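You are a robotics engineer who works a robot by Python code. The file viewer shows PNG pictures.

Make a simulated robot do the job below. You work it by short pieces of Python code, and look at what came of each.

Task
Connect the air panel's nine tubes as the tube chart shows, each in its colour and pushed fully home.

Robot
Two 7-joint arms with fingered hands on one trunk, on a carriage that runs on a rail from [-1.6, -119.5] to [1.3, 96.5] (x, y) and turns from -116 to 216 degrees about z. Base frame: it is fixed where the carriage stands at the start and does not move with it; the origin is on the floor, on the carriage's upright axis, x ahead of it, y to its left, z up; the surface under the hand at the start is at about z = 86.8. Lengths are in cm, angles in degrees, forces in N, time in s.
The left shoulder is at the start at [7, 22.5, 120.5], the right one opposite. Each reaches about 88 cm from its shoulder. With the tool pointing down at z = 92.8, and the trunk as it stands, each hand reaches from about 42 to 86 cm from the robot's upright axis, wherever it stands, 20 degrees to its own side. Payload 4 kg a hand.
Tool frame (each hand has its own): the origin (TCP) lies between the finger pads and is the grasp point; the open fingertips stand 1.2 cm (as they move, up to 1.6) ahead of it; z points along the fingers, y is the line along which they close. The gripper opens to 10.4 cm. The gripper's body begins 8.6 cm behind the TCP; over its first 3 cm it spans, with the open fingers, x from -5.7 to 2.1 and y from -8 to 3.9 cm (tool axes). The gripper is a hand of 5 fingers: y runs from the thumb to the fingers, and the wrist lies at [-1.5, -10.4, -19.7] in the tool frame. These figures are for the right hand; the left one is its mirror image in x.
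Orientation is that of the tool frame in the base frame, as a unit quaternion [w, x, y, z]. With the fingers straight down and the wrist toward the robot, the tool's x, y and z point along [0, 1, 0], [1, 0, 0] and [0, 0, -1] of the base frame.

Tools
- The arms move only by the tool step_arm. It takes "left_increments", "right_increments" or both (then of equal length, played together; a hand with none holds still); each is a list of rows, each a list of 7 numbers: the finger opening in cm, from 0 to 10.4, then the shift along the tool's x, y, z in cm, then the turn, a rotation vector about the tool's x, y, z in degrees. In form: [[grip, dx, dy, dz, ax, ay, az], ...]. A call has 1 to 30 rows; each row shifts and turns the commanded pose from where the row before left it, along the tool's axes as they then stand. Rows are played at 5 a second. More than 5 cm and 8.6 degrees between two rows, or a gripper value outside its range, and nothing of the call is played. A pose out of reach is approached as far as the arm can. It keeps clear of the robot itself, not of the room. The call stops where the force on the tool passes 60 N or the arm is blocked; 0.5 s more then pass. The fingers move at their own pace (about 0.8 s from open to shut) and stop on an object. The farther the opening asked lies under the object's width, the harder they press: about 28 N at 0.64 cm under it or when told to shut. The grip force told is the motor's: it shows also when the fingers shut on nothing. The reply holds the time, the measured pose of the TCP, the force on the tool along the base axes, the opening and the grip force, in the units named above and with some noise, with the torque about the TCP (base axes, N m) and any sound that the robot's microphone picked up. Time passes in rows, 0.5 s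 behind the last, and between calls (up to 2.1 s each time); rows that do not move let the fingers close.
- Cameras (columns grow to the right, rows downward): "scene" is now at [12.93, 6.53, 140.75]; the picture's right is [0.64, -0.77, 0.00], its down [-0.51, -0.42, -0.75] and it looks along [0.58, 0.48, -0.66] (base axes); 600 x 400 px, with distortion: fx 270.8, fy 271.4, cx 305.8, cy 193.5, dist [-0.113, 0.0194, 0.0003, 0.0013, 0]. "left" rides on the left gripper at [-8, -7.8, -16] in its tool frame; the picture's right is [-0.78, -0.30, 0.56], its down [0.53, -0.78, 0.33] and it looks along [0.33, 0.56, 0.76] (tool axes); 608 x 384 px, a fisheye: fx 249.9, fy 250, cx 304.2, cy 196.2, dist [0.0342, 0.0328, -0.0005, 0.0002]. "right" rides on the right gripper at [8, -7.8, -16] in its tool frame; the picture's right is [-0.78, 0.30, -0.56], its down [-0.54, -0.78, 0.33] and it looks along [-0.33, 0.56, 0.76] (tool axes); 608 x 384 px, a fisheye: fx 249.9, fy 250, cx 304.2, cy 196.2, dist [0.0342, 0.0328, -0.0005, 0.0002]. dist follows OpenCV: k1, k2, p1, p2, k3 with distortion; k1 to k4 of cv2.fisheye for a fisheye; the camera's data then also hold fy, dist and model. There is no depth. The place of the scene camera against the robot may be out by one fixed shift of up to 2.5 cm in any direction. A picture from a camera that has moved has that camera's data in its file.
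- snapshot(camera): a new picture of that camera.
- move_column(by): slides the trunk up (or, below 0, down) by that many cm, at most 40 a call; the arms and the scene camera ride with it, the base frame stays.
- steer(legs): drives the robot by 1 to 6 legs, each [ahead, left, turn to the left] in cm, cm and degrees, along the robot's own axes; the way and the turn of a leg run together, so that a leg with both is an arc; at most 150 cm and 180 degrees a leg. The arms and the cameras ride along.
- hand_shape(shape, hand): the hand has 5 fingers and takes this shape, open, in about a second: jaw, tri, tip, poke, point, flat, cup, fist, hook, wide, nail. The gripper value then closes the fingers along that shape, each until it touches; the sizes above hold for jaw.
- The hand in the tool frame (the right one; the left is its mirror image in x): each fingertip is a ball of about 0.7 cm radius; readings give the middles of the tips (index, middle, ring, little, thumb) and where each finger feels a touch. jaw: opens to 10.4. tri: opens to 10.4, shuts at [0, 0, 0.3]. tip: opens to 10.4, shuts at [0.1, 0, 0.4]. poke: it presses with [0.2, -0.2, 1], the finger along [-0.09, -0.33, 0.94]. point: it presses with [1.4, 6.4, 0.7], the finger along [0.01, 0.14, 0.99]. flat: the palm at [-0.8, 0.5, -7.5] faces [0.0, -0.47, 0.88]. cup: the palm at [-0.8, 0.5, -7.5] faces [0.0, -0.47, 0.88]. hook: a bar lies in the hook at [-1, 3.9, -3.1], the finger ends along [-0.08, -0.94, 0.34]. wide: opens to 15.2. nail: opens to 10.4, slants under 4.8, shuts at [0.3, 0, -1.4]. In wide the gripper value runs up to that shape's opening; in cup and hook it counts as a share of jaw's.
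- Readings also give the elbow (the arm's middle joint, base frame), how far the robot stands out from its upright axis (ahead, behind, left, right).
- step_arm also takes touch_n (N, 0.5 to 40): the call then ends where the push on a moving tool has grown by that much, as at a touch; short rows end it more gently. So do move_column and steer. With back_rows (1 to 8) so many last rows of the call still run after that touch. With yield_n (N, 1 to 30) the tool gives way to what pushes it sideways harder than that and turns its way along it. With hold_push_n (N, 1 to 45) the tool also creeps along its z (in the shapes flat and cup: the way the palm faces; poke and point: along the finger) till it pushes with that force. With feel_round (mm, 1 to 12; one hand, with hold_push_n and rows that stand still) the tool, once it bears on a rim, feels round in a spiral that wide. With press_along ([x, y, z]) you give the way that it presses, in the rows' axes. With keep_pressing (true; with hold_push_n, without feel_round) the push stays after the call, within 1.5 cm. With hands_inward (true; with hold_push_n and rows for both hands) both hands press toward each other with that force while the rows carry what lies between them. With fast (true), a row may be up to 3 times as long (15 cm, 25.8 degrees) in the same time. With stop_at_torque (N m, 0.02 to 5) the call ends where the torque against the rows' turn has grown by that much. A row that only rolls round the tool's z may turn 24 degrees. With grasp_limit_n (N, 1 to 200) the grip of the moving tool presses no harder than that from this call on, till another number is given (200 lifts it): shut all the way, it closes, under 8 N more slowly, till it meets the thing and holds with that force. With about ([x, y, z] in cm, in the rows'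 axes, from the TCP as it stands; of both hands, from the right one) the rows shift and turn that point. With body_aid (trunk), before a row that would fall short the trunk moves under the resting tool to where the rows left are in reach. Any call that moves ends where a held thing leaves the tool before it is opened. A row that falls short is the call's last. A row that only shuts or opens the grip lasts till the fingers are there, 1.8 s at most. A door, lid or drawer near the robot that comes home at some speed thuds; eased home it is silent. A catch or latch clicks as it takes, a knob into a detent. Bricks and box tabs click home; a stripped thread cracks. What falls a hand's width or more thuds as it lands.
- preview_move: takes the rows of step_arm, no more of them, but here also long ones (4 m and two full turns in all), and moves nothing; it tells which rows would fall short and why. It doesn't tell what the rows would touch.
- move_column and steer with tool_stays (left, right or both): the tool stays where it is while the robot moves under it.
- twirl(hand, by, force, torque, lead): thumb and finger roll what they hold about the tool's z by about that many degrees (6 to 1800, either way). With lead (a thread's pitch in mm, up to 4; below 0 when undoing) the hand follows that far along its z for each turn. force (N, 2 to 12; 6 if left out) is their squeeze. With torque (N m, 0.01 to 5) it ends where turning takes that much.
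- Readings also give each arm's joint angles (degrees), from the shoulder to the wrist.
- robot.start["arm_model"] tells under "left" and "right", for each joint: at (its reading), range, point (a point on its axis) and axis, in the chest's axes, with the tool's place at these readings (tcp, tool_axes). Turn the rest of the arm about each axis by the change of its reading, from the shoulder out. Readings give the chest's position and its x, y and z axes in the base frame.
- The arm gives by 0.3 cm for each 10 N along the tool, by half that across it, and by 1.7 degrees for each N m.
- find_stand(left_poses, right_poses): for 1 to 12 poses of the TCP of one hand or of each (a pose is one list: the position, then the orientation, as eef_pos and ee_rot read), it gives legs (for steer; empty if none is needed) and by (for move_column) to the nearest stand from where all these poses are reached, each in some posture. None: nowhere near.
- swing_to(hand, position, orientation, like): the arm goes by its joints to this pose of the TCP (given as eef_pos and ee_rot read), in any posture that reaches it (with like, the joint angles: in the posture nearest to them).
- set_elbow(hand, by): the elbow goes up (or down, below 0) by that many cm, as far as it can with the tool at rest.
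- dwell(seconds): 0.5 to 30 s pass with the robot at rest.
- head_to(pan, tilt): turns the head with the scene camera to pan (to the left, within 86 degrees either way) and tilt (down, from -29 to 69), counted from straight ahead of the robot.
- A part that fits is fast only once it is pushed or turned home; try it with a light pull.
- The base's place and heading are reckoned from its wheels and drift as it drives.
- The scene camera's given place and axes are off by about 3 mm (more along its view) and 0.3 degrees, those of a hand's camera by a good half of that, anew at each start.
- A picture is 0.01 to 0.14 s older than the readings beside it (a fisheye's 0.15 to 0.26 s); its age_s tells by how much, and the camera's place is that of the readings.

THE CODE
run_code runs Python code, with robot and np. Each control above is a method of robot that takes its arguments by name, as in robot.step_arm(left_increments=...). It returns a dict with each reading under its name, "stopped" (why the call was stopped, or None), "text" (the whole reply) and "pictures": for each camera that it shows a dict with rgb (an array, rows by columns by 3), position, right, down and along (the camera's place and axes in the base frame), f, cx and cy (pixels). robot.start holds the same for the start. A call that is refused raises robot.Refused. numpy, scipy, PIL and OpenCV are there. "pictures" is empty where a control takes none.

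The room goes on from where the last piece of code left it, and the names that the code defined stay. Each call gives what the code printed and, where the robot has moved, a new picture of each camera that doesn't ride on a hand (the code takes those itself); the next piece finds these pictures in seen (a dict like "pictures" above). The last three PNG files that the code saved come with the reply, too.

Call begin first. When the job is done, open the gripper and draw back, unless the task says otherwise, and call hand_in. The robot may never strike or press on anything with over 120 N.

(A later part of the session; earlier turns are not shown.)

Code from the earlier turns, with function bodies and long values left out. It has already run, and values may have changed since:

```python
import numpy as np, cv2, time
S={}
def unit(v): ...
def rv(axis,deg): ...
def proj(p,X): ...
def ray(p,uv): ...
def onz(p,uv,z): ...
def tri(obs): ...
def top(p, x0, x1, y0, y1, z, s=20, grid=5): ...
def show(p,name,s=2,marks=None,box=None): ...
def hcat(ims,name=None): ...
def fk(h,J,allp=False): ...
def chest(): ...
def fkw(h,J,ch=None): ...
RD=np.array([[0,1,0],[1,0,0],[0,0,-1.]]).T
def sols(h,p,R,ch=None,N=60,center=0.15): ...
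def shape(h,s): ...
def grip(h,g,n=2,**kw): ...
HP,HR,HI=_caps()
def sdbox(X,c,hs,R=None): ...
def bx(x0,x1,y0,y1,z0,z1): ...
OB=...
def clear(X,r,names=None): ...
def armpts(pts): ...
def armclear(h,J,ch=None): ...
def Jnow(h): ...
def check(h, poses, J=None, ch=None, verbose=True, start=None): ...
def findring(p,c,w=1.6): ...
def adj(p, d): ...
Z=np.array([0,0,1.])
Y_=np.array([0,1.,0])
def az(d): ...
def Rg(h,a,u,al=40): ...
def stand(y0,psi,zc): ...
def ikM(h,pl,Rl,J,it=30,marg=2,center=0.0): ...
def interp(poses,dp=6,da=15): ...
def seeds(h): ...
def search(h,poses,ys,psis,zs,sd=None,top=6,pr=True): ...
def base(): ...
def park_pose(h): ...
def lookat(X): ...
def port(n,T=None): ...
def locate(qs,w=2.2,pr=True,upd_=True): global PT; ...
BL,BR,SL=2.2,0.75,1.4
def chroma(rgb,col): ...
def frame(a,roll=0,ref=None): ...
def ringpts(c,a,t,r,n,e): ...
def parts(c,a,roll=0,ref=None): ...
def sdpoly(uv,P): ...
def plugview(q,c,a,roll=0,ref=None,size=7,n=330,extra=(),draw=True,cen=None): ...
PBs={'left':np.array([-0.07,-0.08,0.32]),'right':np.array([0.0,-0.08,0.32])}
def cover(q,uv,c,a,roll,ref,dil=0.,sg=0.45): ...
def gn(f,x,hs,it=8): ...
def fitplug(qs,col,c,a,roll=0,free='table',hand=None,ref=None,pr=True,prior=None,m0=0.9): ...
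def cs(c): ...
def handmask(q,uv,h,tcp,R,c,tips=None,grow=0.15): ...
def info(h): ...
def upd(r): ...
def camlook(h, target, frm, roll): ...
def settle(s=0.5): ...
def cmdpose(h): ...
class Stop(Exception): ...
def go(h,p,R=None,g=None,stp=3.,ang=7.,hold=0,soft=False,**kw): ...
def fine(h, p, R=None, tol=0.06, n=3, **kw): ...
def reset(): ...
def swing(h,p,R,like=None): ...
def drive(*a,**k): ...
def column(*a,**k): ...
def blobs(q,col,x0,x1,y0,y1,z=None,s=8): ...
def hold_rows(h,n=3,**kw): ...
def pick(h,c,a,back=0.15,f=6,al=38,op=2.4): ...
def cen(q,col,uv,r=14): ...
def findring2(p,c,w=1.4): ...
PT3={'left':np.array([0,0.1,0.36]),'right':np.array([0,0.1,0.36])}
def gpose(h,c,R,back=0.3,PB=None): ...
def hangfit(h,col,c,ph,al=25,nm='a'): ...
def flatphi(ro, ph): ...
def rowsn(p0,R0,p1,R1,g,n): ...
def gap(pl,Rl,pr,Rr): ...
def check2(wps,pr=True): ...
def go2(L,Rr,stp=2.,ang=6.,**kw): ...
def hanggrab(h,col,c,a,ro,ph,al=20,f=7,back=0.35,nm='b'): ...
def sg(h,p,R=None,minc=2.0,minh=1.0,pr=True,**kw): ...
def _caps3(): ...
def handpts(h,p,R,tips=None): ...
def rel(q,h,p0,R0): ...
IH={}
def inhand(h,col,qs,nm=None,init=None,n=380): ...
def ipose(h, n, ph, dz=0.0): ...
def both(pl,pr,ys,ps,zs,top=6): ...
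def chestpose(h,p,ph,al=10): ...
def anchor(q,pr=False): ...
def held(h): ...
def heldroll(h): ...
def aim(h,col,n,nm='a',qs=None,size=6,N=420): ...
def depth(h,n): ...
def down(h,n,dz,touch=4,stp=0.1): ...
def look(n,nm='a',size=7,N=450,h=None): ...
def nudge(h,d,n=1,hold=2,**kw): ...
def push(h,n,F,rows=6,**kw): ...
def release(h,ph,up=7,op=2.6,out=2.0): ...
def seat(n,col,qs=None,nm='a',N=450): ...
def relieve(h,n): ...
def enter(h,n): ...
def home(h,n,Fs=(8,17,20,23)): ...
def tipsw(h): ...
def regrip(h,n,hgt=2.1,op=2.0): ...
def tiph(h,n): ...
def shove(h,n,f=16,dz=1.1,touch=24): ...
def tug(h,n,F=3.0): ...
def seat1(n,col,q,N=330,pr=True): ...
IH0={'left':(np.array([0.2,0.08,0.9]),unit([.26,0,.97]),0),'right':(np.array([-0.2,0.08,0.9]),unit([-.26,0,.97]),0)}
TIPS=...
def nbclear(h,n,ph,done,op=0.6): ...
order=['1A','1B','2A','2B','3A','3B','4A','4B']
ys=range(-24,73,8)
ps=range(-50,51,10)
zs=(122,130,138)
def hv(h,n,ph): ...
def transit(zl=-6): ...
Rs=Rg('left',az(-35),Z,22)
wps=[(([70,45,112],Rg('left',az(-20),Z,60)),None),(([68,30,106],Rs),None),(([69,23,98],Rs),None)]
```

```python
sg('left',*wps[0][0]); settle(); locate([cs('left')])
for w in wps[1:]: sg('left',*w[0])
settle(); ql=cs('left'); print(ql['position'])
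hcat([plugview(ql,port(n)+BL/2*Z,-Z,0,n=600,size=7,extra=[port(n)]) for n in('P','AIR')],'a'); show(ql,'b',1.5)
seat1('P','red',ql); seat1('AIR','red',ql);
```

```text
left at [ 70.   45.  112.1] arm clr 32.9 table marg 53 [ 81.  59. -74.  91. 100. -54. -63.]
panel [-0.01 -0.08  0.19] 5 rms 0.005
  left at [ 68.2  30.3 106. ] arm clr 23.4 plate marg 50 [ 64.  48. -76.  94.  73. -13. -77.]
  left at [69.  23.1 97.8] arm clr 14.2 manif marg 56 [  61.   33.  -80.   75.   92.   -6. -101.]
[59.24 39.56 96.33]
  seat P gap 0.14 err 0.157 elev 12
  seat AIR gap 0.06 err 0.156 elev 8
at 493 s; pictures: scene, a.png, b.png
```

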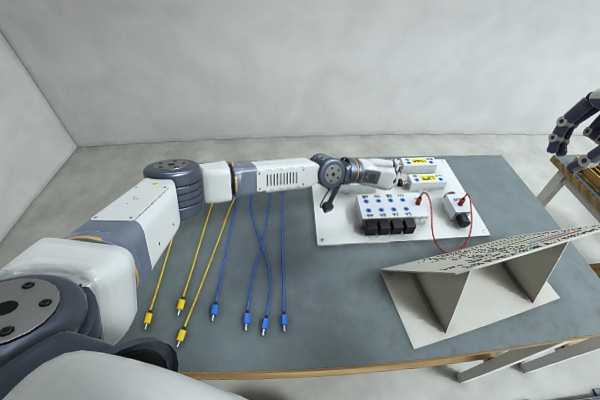

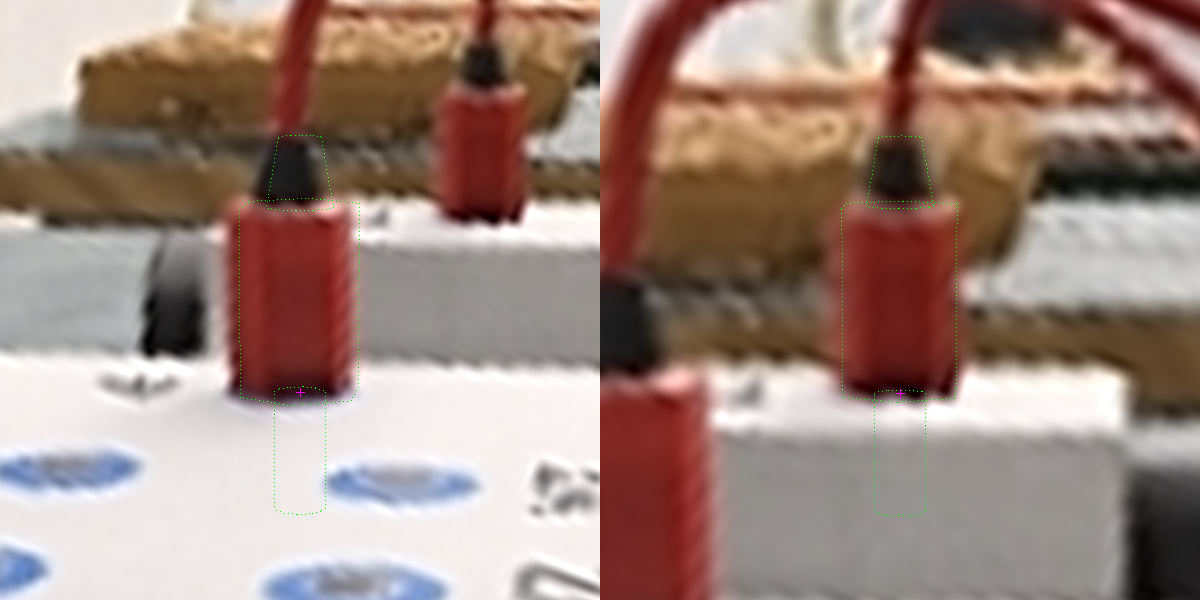

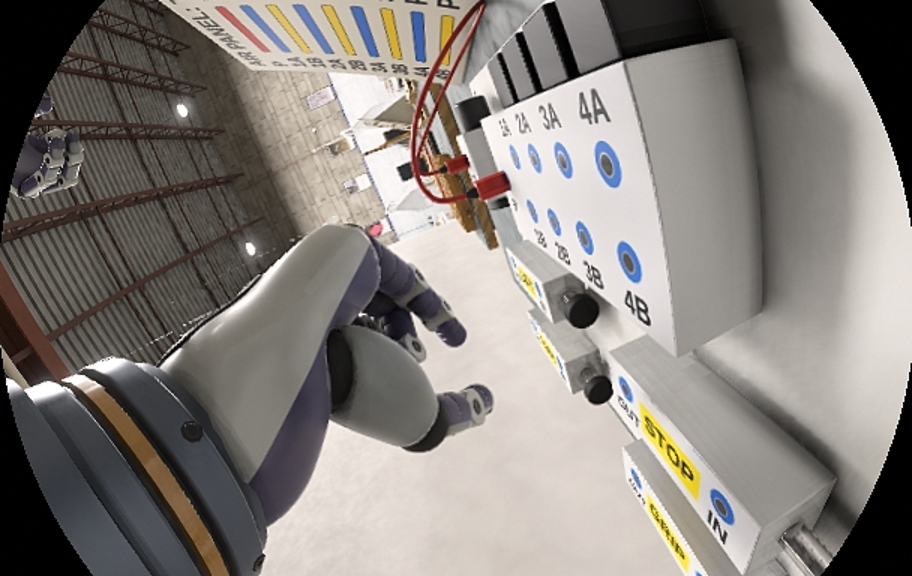

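```python
def survey(col,guess,ang=-60,h='left'):
    Rv=rv(Z,ang)@RD; g=np.array([guess[0],guess[1],0.]); p=g+[-1,4,97]
    sg(h,p+[0,0,8],Rv,pr=False); sg(h,p,Rv); settle(); q=cs(h)
    B=blobs(q,col,guess[0]-7,guess[0]+7,guess[1]-7,guess[1]+7); B.sort(key=lambda b:np.linalg.norm(b[0][:2]-g[:2]))
    c,t,_=B[0]; c,a,ro=fitplug([q],col,c,az(t)); return q,c,a
def pregrasp(col,q,c,a,h='left',nm='a'):
    Rp=Rg(h,[a[0],a[1],0],Z,38); pg=c-Rp@PBs[h]
    sg(h,pg+[0,0,9],Rp,pr=False); sg(h,pg+[0,0,3.8],Rp); settle(); q2=cs(h); c0=c.copy()
    c,a,ro=fitplug([q,q2],col,c,a,free='tablez',m0=0.6)
    im=hcat([plugview(k,c,a,ro,n=330,size=9) for k in (q,q2)],nm); return c,a,ro,im
sg('left',[68,32,108],Rs); sg('left',[74,48,110],rv(Z,-50)@RD)
q,c,a=survey('blue',(82.5,52.7)); c,a,ro,im=pregrasp('blue',q,c,a)
Rp=pick('left',c,a,0.1); q5=cs('left'); hcat([im,plugview(q5,q5['tcp']+q5['R']@PBs['left'],a,ro,n=330)],'a')
```

```text
left at [ 68.   32.  108.1] arm clr 25.7 table marg 47 [ 64.  51. -73.  97.  76. -16. -79.]
  left at [ 74.   48.  110.1] arm clr 28.3 table marg 44 [ 68.  51. -52.  83.  71. -71.   4.]
  left at [81.7 56.6 97.2] arm clr 24.7 table marg 50 [ 60.  47. -49.  52.  85. -61. -38.]
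plug [82.49 52.34 86.65] a [ 0.99 -0.1   0.  ] az -6.0 el 0.0 roll -0 rms 0.090 dil [0.17]
  left at [82.4 52.3 90.8] arm clr 13.1 table marg 67 [ 40.  50. -50.  69.  87. -20. -92.]
plug [82.44 52.34 86.72] a [ 0.99 -0.11 -0.01] az -6.3 el -0.3 roll 1 rms 0.098 dil [ 0.17 -0.24]
left t 511.6 pos [82.09, 52.41, 86.86] q [0.025, 0.897, -0.05, 0.438] F [-0.3, 0.3, 3.1] w 2.57 gf 0.1 J [36.6, 45.8, -45.5, 63.4, 95.8, -19.6, -106.8] stop None
  left w 2.57 gf 0.1 F [-0.3, 0.3, 3.1] tips [0.07, 1.87, 0.36] [0.05, -1.99, 0.14] touch [[-0.19, 2.08, 1.21], None, None, None, [-0.4, -2.37, 1.19]]
  left w 0.81 gf 6.2 F [0.8, -0.2, 2.1] tips [-0.1, 1.07, 0.58] [-0.06, -1.3, 0.26] touch [[-0.2, 0.85, 0.64], None, None, None, [-0.24, -0.77, 0.41]]
  left w 0.73 gf 3.0 F [-0.3, -0.4, 0.1] tips [-0.13, 1.13, 0.4] [0.05, -1.35, 0.28] touch [[-0.06, 0.63, 0.54], None, None, None, [-0.23, -0.8, 0.44]]
at 515 s; pictures: scene, a.png
```

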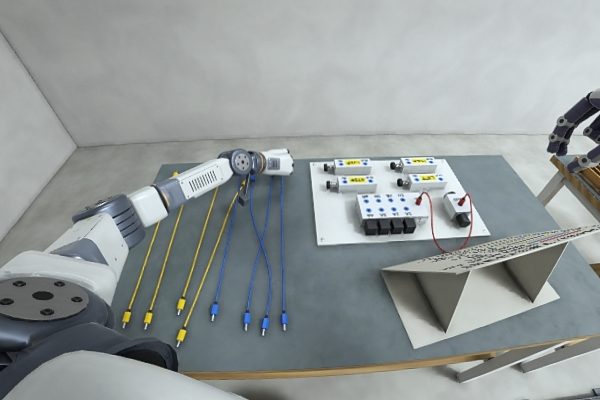

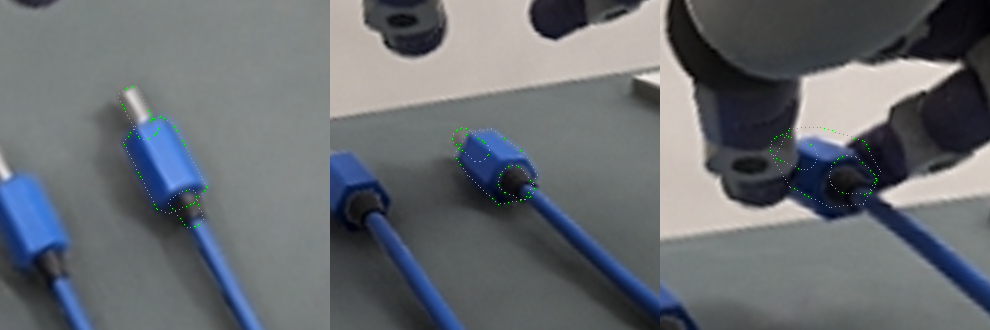

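```python
def holding(h):
    t=S.get(h+'_touch'); return bool(t) and t[0] is not None and t[4] is not None and S[h+'_grip_width']>0.15
def hangfit(h,col,c,ph,al=20,nm=None):
    R2=Rg(h,-Z,az(ph),al); u=az(ph); pgr=gpose(h,c,R2,0.35,PT3[h])
    sg(h,pgr+9*u,R2,pr=False); sg(h,pgr+12*u-4*Z,R2,pr=False); settle(1.0); qa=cs(h)
    uva=cen(qa,col,proj(qa,c),45); d=ray(qa,uva); c1=qa['position']+d*(c[2]-qa['position'][2])/d[2]
    pgr=gpose(h,c1,R2,0.35,PT3[h]); sg(h,pgr+5*u,R2); settle(); qb=cs(h)
    X0,e=tri([(qa,uva),(qb,cen(qb,col,proj(qb,c1),30))]); print('  rough',X0,e)
    best=None
    c,a,ro=fitplug([qa,qb],col,X0+[0,0,.4],-Z,free='all',prior=lambda cc,aa:aa[:2]*6)
    return c,a,ro,hcat([plugview(q,c,a,ro,n=330,size=6) for q in (qa,qb)],nm)
def lift(path):
    for p_,R_ in path:
        go('left',p_,R_,stp=2.0)
        if not holding('left'): raise Stop('lost')
    info('left')
Rh=Rg('left',az(-15),Z,38)
go('left',[79,52,96],Rh,stp=1.5); column(134)
sg('right',[52,34,124],Rg('right',-Z,az(-90),20)); grip('right',3.6,1,grasp_limit_n=7)
lift([([70,52,120],Rh),([60,53,135],Rh),([58,54,153],Rh)]); lookat([56,52,118]); settle(1.5)
c,a,ro,im=hangfit('right','blue',np.array([55,55,106.5]),-90,nm='a'); info('left')
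```

```text
right at [ 51.9  33.9 123.8] arm clr 23.6 chart marg 46 [ 101.   23.  -91.   97.  -96.   54. -123.]
STOP stopped in row 10 (left hand): the held thing left the tool; the commanded pose is now the measured one
Traceback (most recent call last):
  File "code82", line 21, in <module>
    lift([([70,52,120],Rh),([60,53,135],Rh),([58,54,153],Rh)]); lookat([56,52,118]); settle(1.5)
    ~~~~^^^^^^^^^^^^^^^^^^^^^^^^^^^^^^^^^^^^^^^^^^^^^^^^^^^^^^
  File "code82", line 15, in lift
    go('left',p_,R_,stp=2.0)
    ~~^^^^^^^^^^^^^^^^^^^^^^
Stop: stopped in row 10 (left hand): the held thing left the tool; the commanded pose is now the measured one
at 528 s; pictures: scene
```

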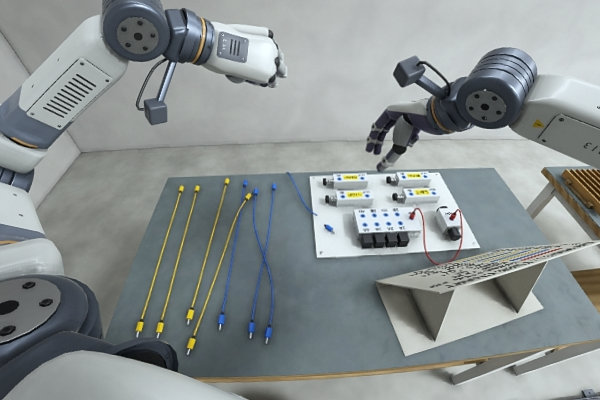

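```python
s2=cs('scene'); qr=cs('right'); print(S['time']); show(qr,'a'); top(s2,45,95,25,70,86.8,s=16).save('b.png'); info('left')
```

```text
528.1
  left w 0.01 gf 1.2 F [0.9, -0.6, -0.2] tips [-0.13, 0.65, 0.36] [-0.03, -0.81, 0.26] touch None
at 530 s; pictures: a.png, b.png
```

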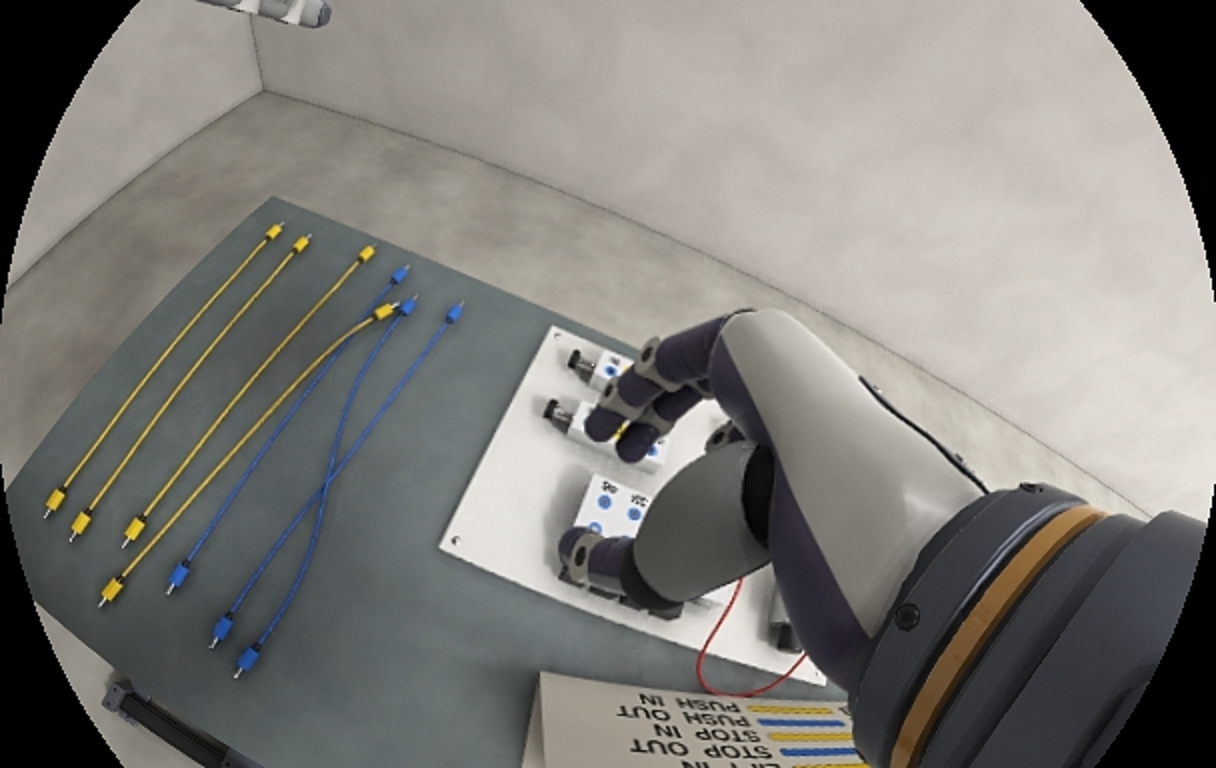

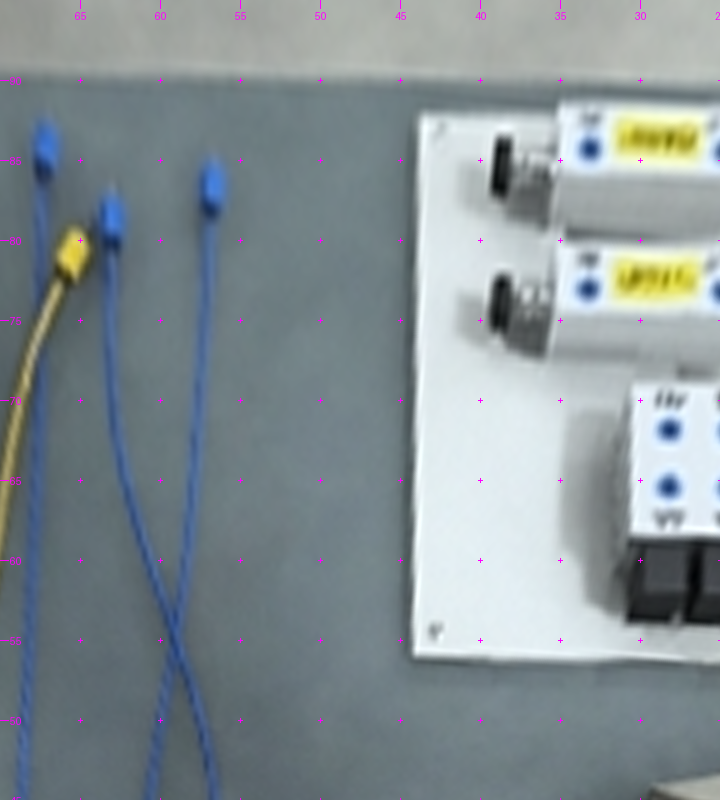

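```python
sg('right',[48,10,130],Rg('right',-Z,az(-95),15))
for R_,p_ in ((rv(Z,0)@rv(Y_,-20)@RD,[92,58,118]),(rv(Z,30)@rv(Y_,-15)@RD,[88,64,116])):
    check('left',[([70,56,125],R_),(p_,R_)])
R_=rv(Z,0)@rv(Y_,-20)@RD
sg('left',[70,56,125],R_); sg('left',[92,58,118],R_); settle(); ql=cs('left'); print(ql['position']); show(ql,'a')
top(ql,80,200,-10,110,0,s=7,grid=10).save('b.png')
```

```text
right at [ 47.9  10.  129.9] arm clr 29.7 chart marg 18 [ 103.   44.  -86.   88.  -82.   64. -154.]
   [ 70.  56. 125.] err 0.0 marg 15 arm 31.9 table hand 36.3 chart [ 54.  56. -35. 117.  26. -98.  60.]
   [ 92.  58. 118.] err 0.0 marg 25 arm 31.2 table hand 30.8 table [ 64.  42. -39.  63.  23. -61.  40.]
   [ 70.  56. 125.] err 0.0 marg 1 arm 31.6 table hand 33.5 chart [  90.   53.  -79.  105.   40. -114.   95.]
   [ 88.  64. 116.] err 0.0 marg 8 arm 39.8 table hand 28.8 table [ 83.  50. -83.  66.  34. -79.  81.]
  left at [ 69.9  56.1 125.1] arm clr 30.4 table marg 16 [ 51.  54. -30. 118.  24. -99.  57.]
  left at [ 91.9  58.2 118. ] arm clr 30.9 table marg 53 [ 62.  41. -34.  64.  21. -62.  38.]
[ 79.21  50.23 130.35]
at 541 s; pictures: scene, a.png, b.png
```

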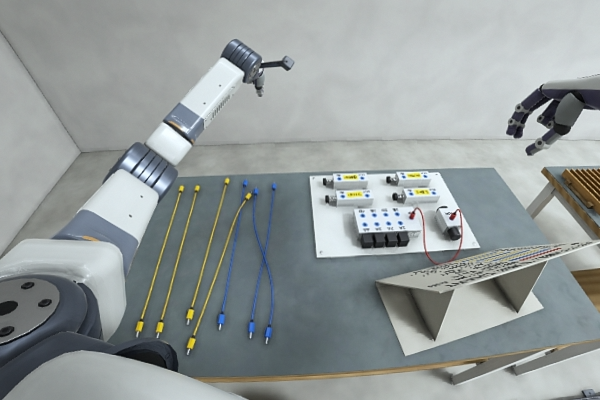

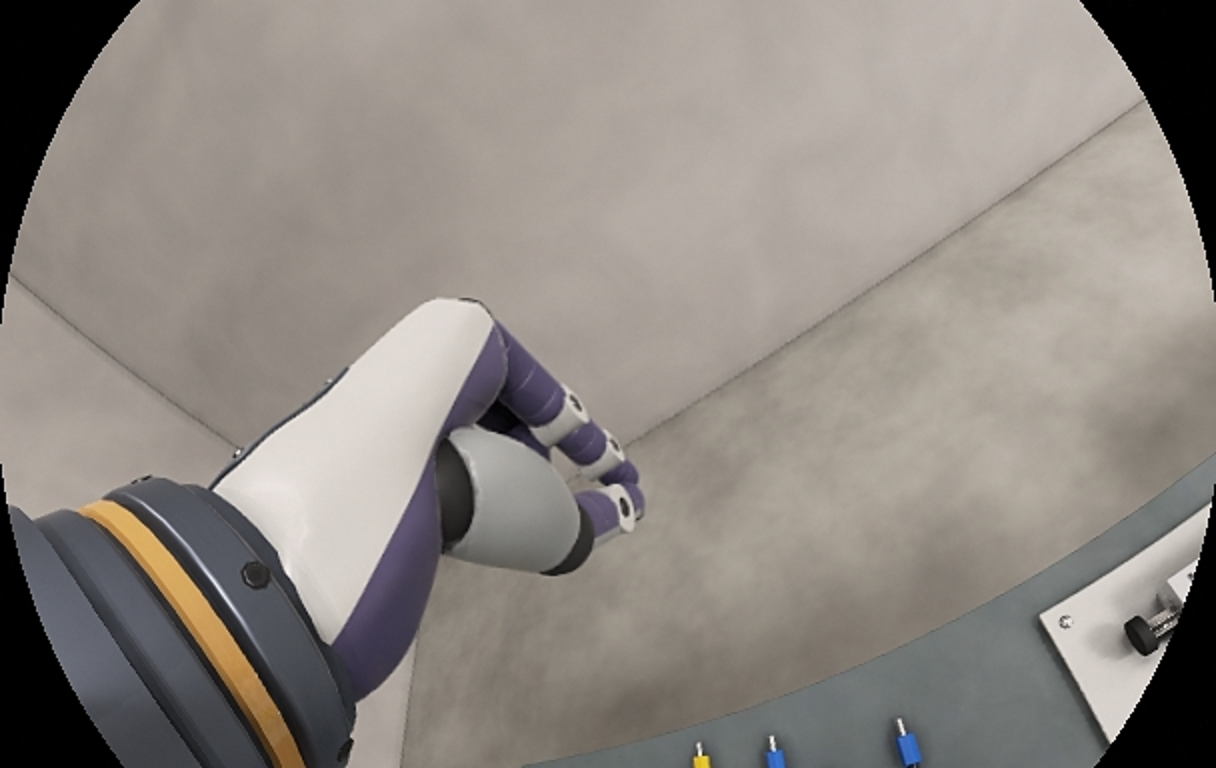

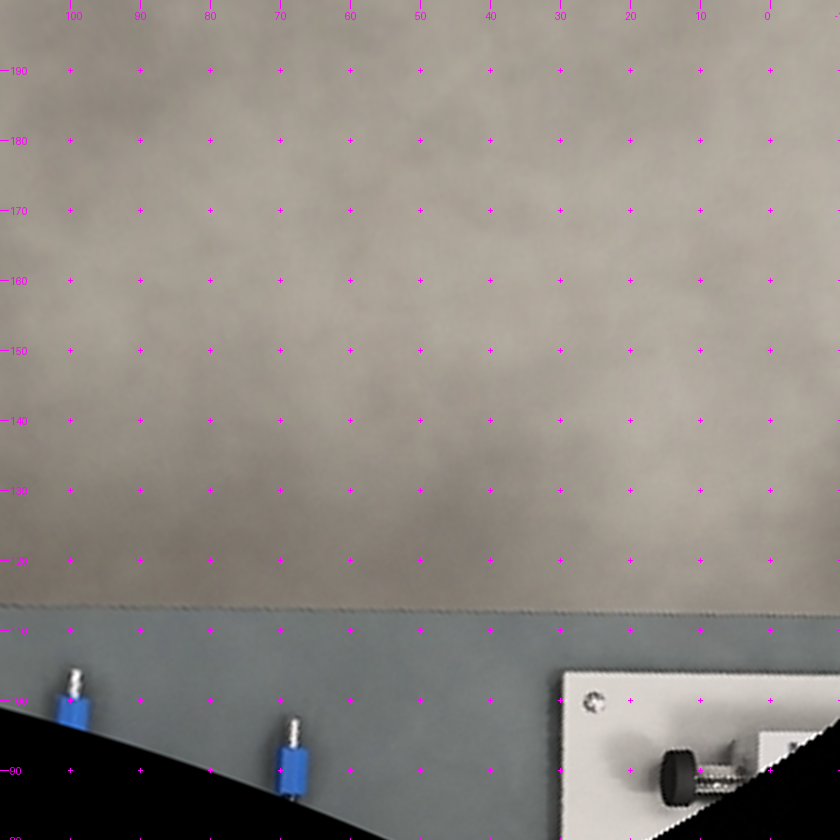

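```python
sg('left',[66,62,122],rv(Z,-30)@RD)
shape('right','fist')
for frm in ([8,8,78],[5,0,80],[10,15,74]):
  for roll in (-90,-45,0,45,90):
    p_,R_=camlook('right',[95,50,20],frm,roll); o=sols('right',p_,R_,N=30)
    hc=clear(handpts('right',p_,R_),HR)
    if o: print(frm,roll,np.round(p_),hc,np.round(o[0][0]),round(o[0][1]),armclear('right',o[0][0]))
print(Jnow('right'))
```

```text
left at [ 65.9  62.1 122.1] arm clr 35.8 table marg 32 [ 44.  73. -22. 112.  68. -82.  28.]
[8, 8, 78] -90 [25. 17. 76.] (0.3834622739481176, 'table') [ 12.  51. -67.  80. -25.  29. -33.] 64 (10.290481769034097, 'table')
[8, 8, 78] -45 [27. 11. 74.] (-3.5467770131585445, 'table') [ 27.  47. -86.  61.  10.  46. -12.] 59 (8.88902726012094, 'table')
[8, 8, 78] 0 [26.  8. 69.] (-3.484951988342574, 'table') [  13.   16.   16.   27.   96.  -76. -133.] 25 (11.211074504956265, 'table')
[5, 0, 80] -90 [21. 10. 78.] (4.331217671301365, 'table') [ 18.  59. -74.  76. -16.  40. -41.] 68 (13.8484886499573, 'table')
[5, 0, 80] -45 [24.  5. 76.] (-0.1670164872236285, 'table') [ 29.  51. -85.  54.   2.  59.  -7.] 52 (11.654062008159347, 'table')
[10, 15, 74] -90 [28. 23. 72.] (-2.346096434317191, 'table') [  9.  40. -66.  75. -24.  22. -37.] 63 (8.192504446081713, 'table')
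[10, 15, 74] -45 [29. 17. 70.] (-5.760883938832089, 'table') [ 24.  38. -87.  57.  18.  41. -21.] 55 (7.378716459023799, 'table')
[10, 15, 74] 0 [28. 14. 66.] (-5.416871685341485, 'table') [  15.   11.   19.   17.   97.  -71. -143.] 15 (9.870929971038507, 'table')
[ 103.2   44.1  -85.5   87.7  -82.1   64.4 -154.4]
at 546 s; pictures: scene
```

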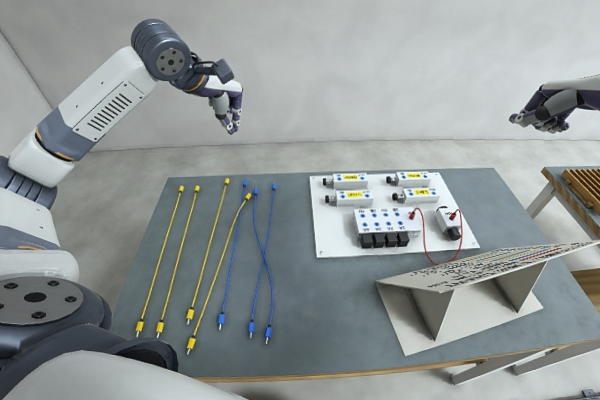

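```python
shape('left','fist')
for h in('left','right'):
  for J in ([0,75,-70,50,60,-20,0],[0,80,-80,40,-100,10,-90],[10,75,-90,50,80,-30,0]):
    p,R,pts=fk(h,np.array(J,float),True); P=handpts(h,p,R); print(h,J,np.round(p),'maxx',round(max(P[:,0].max(),pts[:,0].max()+6)),'minz',round(P[:,2].min()),'elbow',np.round(pts[3]))
print(Jnow('left'),Jnow('right'))
drive(52.9,170); print(S['stands out']); lookat(chest()[0]+chest()[1]@[30,0,-120])
```

```text
left [0, 75, -70, 50, 60, -20, 0] [ 10.  82. -56.] maxx 22 minz -58 elbow [  8.  55. -11.]
left [0, 80, -80, 40, -100, 10, -90] [ 11.  90. -50.] maxx 20 minz -48 elbow [ 7. 56. -8.]
left [10, 75, -90, 50, 80, -30, 0] [  3.  78. -56.] maxx 20 minz -58 elbow [  9.  55. -11.]
right [0, 75, -70, 50, 60, -20, 0] [ 10. -82. -56.] maxx 22 minz -57 elbow [  8. -55. -11.]
right [0, 80, -80, 40, -100, 10, -90] [ 11. -90. -50.] maxx 20 minz -48 elbow [  7. -56.  -8.]
right [10, 75, -90, 50, 80, -30, 0] [  3. -78. -56.] maxx 20 minz -57 elbow [  9. -55. -11.]
[ 43.8  73.2 -22.6 112.1  68.4 -82.4  27.5] [ 103.2   44.1  -85.5   87.6  -82.1   64.4 -154.5]
Traceback (most recent call last):
  File "code86", line 7, in <module>
    drive(52.9,170); print(S['stands out']); lookat(chest()[0]+chest()[1]@[30,0,-120])
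    ~~~~~^^^^^^^^^^
Refused: 199.5 is not a number from -180 to 180
at 547 s; pictures: scene
```

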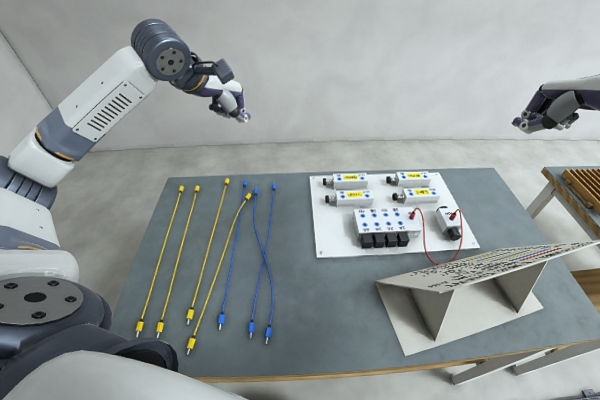

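```python
drive(52.9,0)
def cp(p,yaw,pitch=-25):
    c,C=chest(); return c+C@np.array(p,float),C@rv(Z,yaw)@rv(Y_,pitch)@RD
wps=[(cp([50,60,-8],40),cp([50,-60,-4],-40)),(cp([25,85,-8],75),cp([25,-85,-4],-75)),(cp([5,92,-12],92),cp([5,-92,-12],-92))]
print(check2(wps))
```

```text
base [ 0.71 52.86 -0.2 ] chest [0.75, 52.56, 134.6]
  gap 43.4 dist 120 | l err 0.0 m 29 arm 41.3 hand 38.4 [ 31 107 -33 113  43 -55  77] | r err 0.0 m 23 arm 22.1 hand 23.2 [ 111   96  -92  112 -136   72 -123]
  gap 84.1 dist 170 | l err 0.0 m 18 arm 44.9 hand 46.1 [ 41 129 -68  95  48 -39  88] | r err 0.0 m 21 arm 25.2 hand 20.6 [ 113  117  -83   93 -143   72 -136]
  gap 99.0 dist 184 | l err 0.0 m 13 arm 44.9 hand 54.4 [ 50 134 -91  84  46 -30  93] | r err 0.0 m 14 arm 26.1 hand 28.5 [ 114  133  -86   84 -149   61 -137]
True
at 550 s; pictures: scene
```

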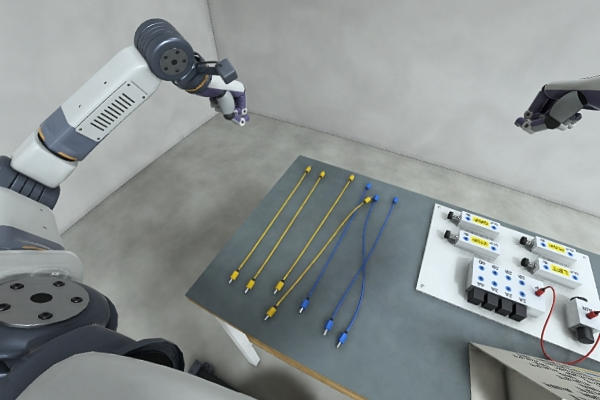

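```python
wps[2]=(cp([4,97,-14],92),cp([4,-97,-14],-92))
for w in wps: go2(*w,stp=4,ang=8)
print(S['stands out'],S['left_elbow'],S['right_elbow'],Jnow('left'),Jnow('right'))
upd(robot.head_to(pan=0,tilt=65)); s2=cs('scene'); show(s2,'a',1.5)
```

```text
[22.8, 22.8, 98.9, 194.5] [-7.03, 103.86, 145.1] [-9.68, 1.83, 127.59] [ 52.2 126.3 -94.8  68.8  53.1 -23.8  84. ] [ 110.3  126.4  -87.    68.4 -144.7   51.  -139.7]
at 559 s; pictures: scene, a.png
```

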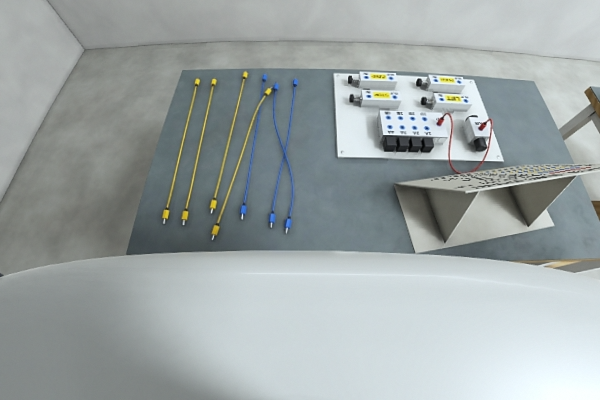

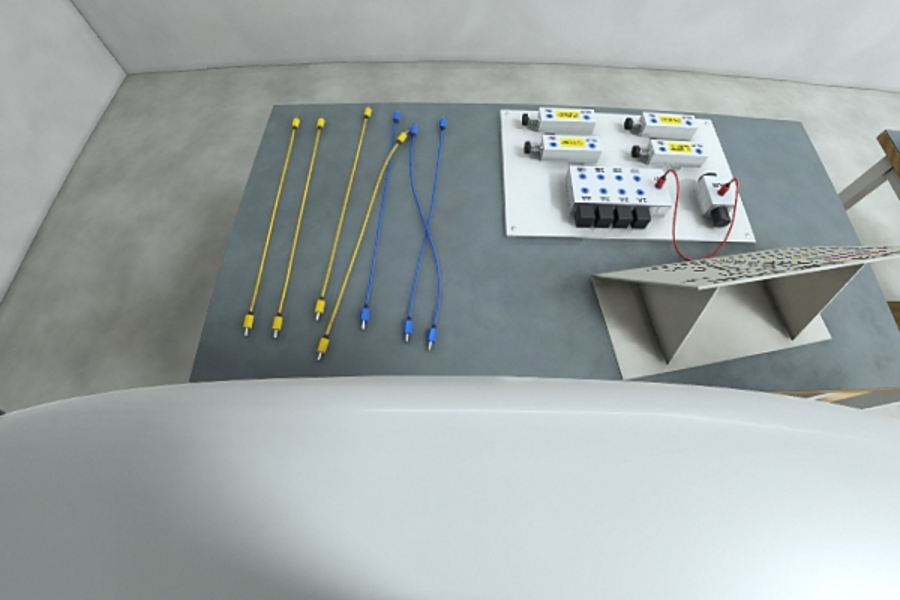

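```python
upd(robot.head_to(pan=0,tilt=30))
ims=[]
for z in (105,80,62):
    column(z); print(S['chest position'],S['stopped'],S['left_eef_pos'],S['trunk travel left (down, up)']); q=cs('scene'); ims.append(show(q,None,0.85))
    if S['stopped']: break
hcat(ims,'a')
```

```text
[0.61, 52.85, 105.17] None [4.62, 149.79, 91.51] [-54.6, 39.4]
[0.7, 52.82, 80.19] None [4.55, 149.75, 66.32] [-29.4, 64.6]
[0.67, 52.89, 61.84] None [4.51, 149.79, 48.24] [-11.2, 82.8]
at 573 s; pictures: scene, a.png
```

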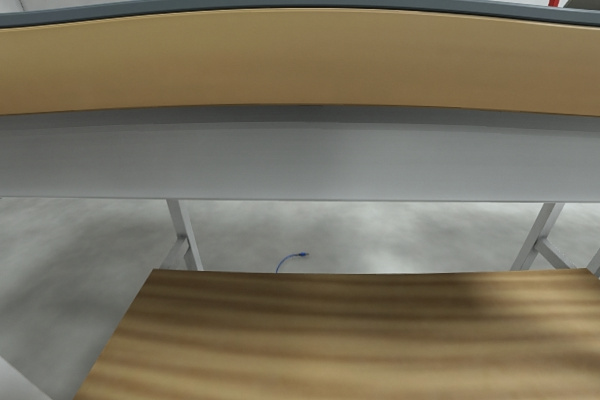

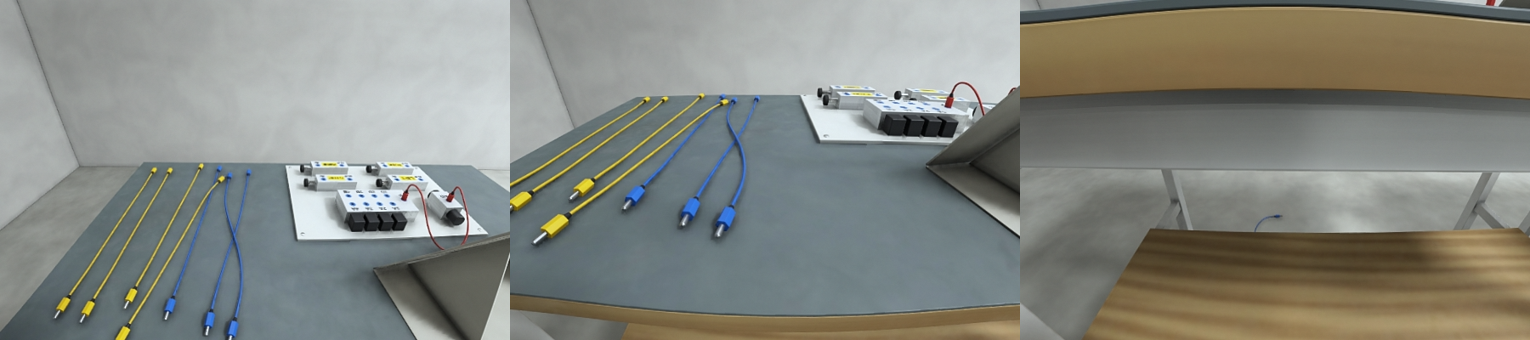

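```python
sA=q; print(sA['position'],onz(sA,(303,255),0.6),onz(sA,(277,272),0.2))
column(51.5); print(S['chest position'],S['trunk travel left (down, up)'])
upd(robot.head_to(pan=0,tilt=50)); sB=cs('scene'); print(sB['position']); show(sB,'a')
upd(robot.head_to(pan=45,tilt=45)); sC=cs('scene'); show(sC,'b')
```

```text
[16.92 52.81 84.22] [107.1   54.07   0.6 ] [97.21 64.82  0.2 ]
[0.65, 52.85, 51.35] [-0.9, 93.1]
[15.01 52.81 70.11]
at 578 s; pictures: scene, a.png, b.png
```

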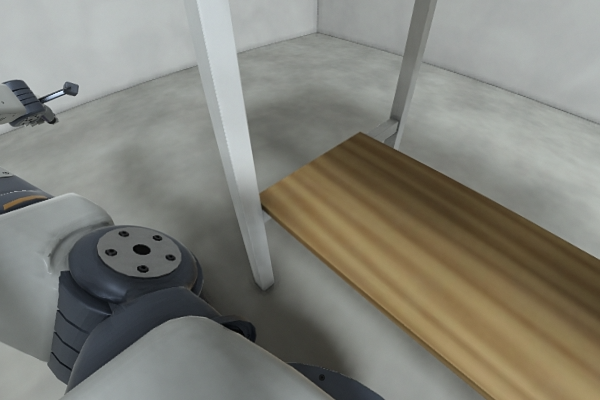

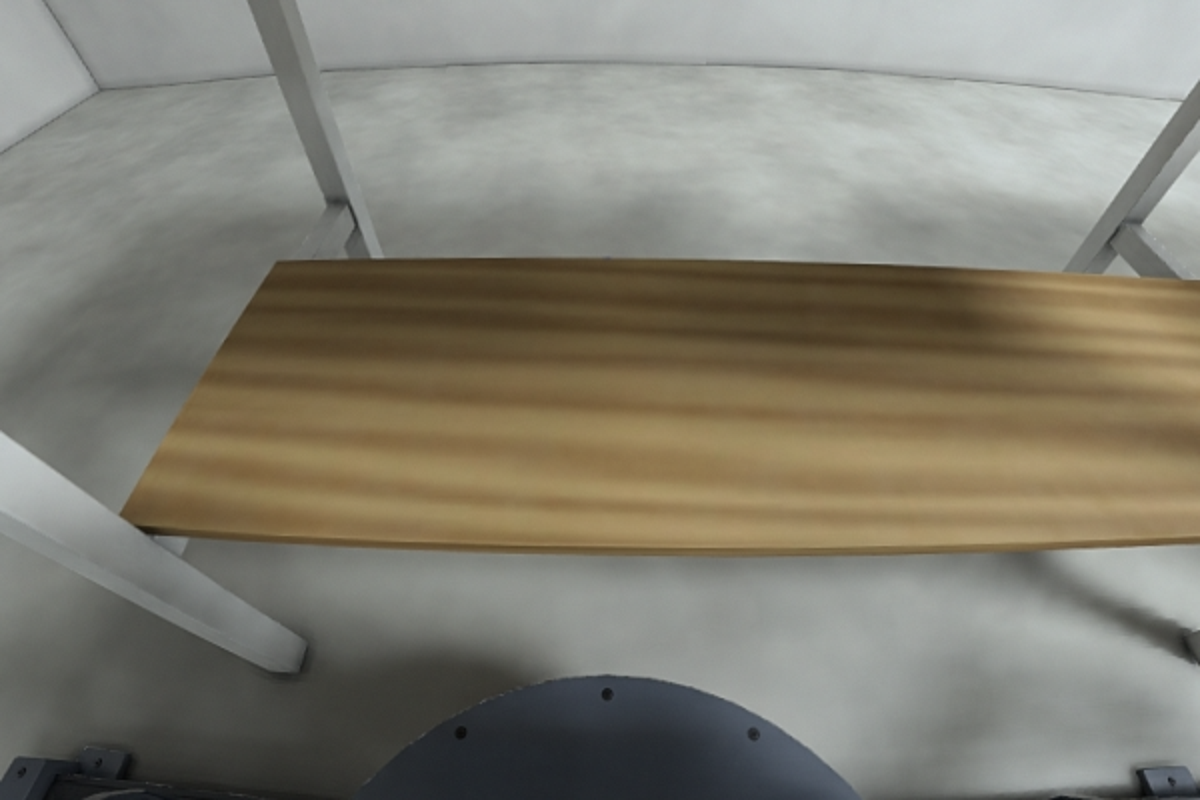

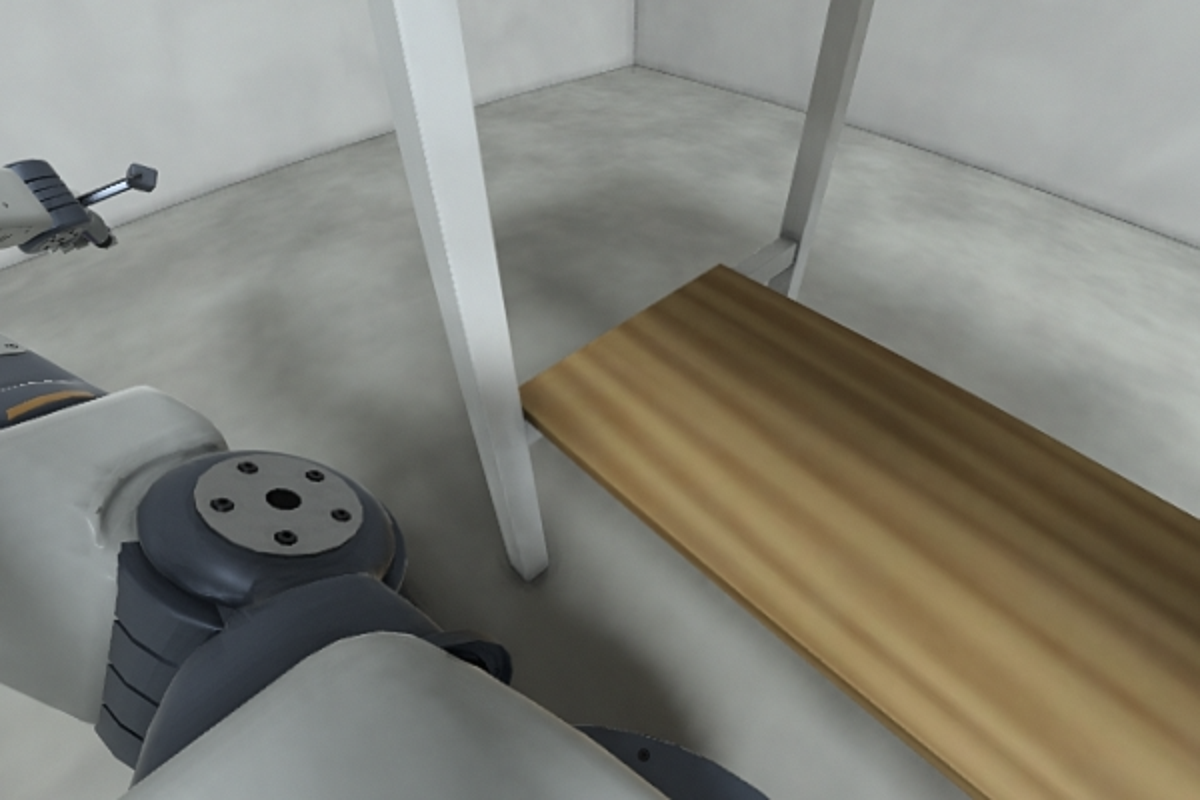

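```python
print('shelf far-left',tri([(sA,(153,268.5)),(sB,(138,130.5)),(sC,(360,132))]))
for z in (20,25,30,35): print(z,onz(sB,[(138,130.5),(300,129),(300,273),(300,277),(62,259)],z))
print('legs',onz(sB,[(148,336),(153,322),(595,320)],0),onz(sC,[(264,290),(274,283)],0))
print('far leg/rail',tri([(sB,(173,103)),(sC,(398,121)),(sA,(186,236))]))
print('apron lower edge rays',[onz(sA,(300,200),z) for z in (74,76,78,80)])
```

```text
shelf far-left (array([67.13, 93.88, 31.83]), [0.81, 0.29, 0.99])
20 [[ 83.37 106.7   20.  ]
 [ 82.59  54.58  20.  ]
 [ 36.81  53.95  20.  ]
 [ 35.98  53.94  20.  ]
 [ 38.34 106.41  20.  ]]
25 [[ 76.55 101.32  25.  ]
 [ 75.84  54.4   25.  ]
 [ 34.63  53.84  25.  ]
 [ 33.89  53.83  25.  ]
 [ 36.01 101.06  25.  ]]
30 [[69.73 95.95 30.  ]
 [69.1  54.23 30.  ]
 [32.46 53.72 30.  ]
 [31.8  53.71 30.  ]
 [33.68 95.71 30.  ]]
35 [[62.91 90.57 35.  ]
 [62.36 54.05 35.  ]
 [30.28 53.61 35.  ]
 [29.71 53.6  35.  ]
 [31.36 90.36 35.  ]]
legs [[ 27.99  91.85   0.  ]
 [ 31.41  91.6    0.  ]
 [ 29.42 -25.03   0.  ]] [[27.96 91.43  0.  ]
 [31.32 91.08  0.  ]]
far leg/rail (array([85.33, 92.26, 28.41]), [0.79, 0.9, 0.63])
apron lower edge rays [array([33.68, 53.23, 74.  ]), array([30.4 , 53.15, 76.  ]), array([27.12, 53.07, 78.  ]), array([23.84, 52.98, 80.  ])]
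at 578 s; pictures: none, as the robot has not moved
```

```python
OB['table']=bx(24.5,90,-33,97,77,86.0); OB['table2']=bx(23.5,90,-200,-48,0,95)
OB['shelf']=bx(31.3,67.5,-29,95,29.5,32); OB['leg1']=bx(27.5,32,90.5,95.5,0,80); OB['leg2']=bx(27,32,-30,-24.5,0,80); OB['leg3']=bx(84,89,90.5,95.5,0,80)
OB['side']=bx(28,88,90.5,95.5,24,30); OB['floor']=bx(-200,200,-300,300,-20,0); OB['rail']=bx(-13,14,-150,125,0,9)
drive(38,0); upd(robot.head_to(pan=30,tilt=55))
def Jpath(h,Js,n=8):
    J0=Jnow(h)
    for J in Js:
        J=np.array(J,float); ca=ch=(99,None)
        for t in np.linspace(0,1,n):
            Jt=J0+(J-J0)*t; p,R,pts=fkw(h,Jt); ca=min(ca,clear(*armpts(pts))); ch=min(ch,clear(handpts(h,p,R),HR))
        print(J,'tcp',np.round(p),'z',np.round(R[:,2],2),'y',np.round(R[:,1],2),'elbow',np.round(pts[3]),'wrist',np.round(pts[5]),'arm %.1f %s hand %.1f %s'%(*ca,*ch)); J0=J
print(Jnow('left'))
Jpath('left',[[20,100,-50,70,50,-20,60],[-20,60,-10,80,30,-10,30],[-45,30,0,115,0,0,0],[-40,12,0,120,0,10,0],[-5,8,0,80,0,0,0],[20,8,0,55,0,0,0]])
```

```text
base [ 0.49 37.89  0.  ] chest [0.46, 37.97, 51.3]
[ 51.6 126.3 -94.8  68.8  53.2 -23.5  84.4]
[ 20. 100. -50.  70.  50. -20.  60.] tcp [ 43. 123.  29.] z [ 0.14  0.35 -0.93] y [0.7  0.63 0.34] elbow [ 7. 94. 56.] wrist [ 32. 111.  44.] arm 4.9 leg1 hand 10.3 leg1
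[-20.  60. -10.  80.  30. -10.  30.] tcp [43. 95. -1.] z [ 0.18  0.12 -0.98] y [0.98 0.1  0.19] elbow [ 3. 90. 34.] wrist [29. 93. 16.] arm -6.9 leg1 hand -6.9 leg1
[-45.  30.   0. 115.   0.   0.   0.] tcp [35. 67.  3.] z [ 0.56  0.1  -0.82] y [ 0.75 -0.49  0.45] elbow [-12.  77.  29.] wrist [16. 72. 15.] arm -6.9 leg1 hand -6.9 leg1
[-40.  12.   0. 120.   0.  10.   0.] tcp [40. 61. 13.] z [ 0.8  -0.01 -0.6 ] y [ 0.59 -0.21  0.78] elbow [-12.  67.  25.] wrist [19. 65. 17.] arm 1.6 rail hand 0.4 rail
[-5.  8.  0. 80.  0.  0.  0.] tcp [57. 66. -2.] z [ 0.62  0.1  -0.78] y [ 0.79 -0.09  0.61] elbow [ 7. 65. 18.] wrist [37. 66.  8.] arm -0.2 rail hand -0.0 floor
[20.  8.  0. 55.  0.  0.  0.] tcp [72. 69.  1.] z [ 0.61  0.13 -0.78] y [ 0.79 -0.04  0.61] elbow [21. 65. 20.] wrist [51. 68. 10.] arm 0.2 rail hand -0.0 floor
at 581 s; pictures: scene
```

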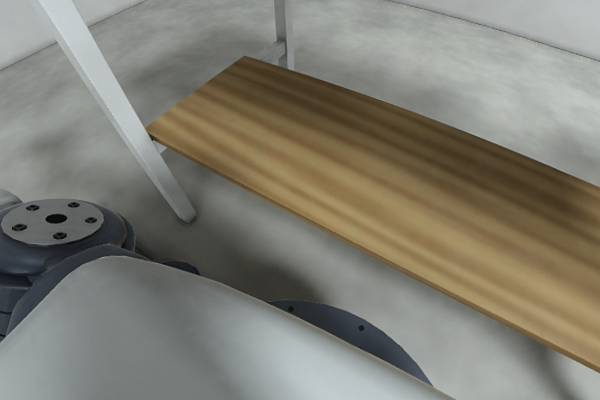

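```python
upd(robot.head_to(pan=0,tilt=68)); sD=cs('scene')
column(62); drive(20,0); upd(robot.head_to(pan=35,tilt=68)); sE=cs('scene')
ql=cs('left'); qr=cs('right')
hcat([show(sD,None,1.3),show(sE,None,1.3)],'a'); hcat([top(sE,-20,40,0,130,z,s=6,grid=10) for z in (0,8)],'b')
```

```text
base [ 0.27 20.24 -0.1 ] chest [0.37, 20.18, 61.97]
at 588 s; pictures: scene, a.png, b.png
```

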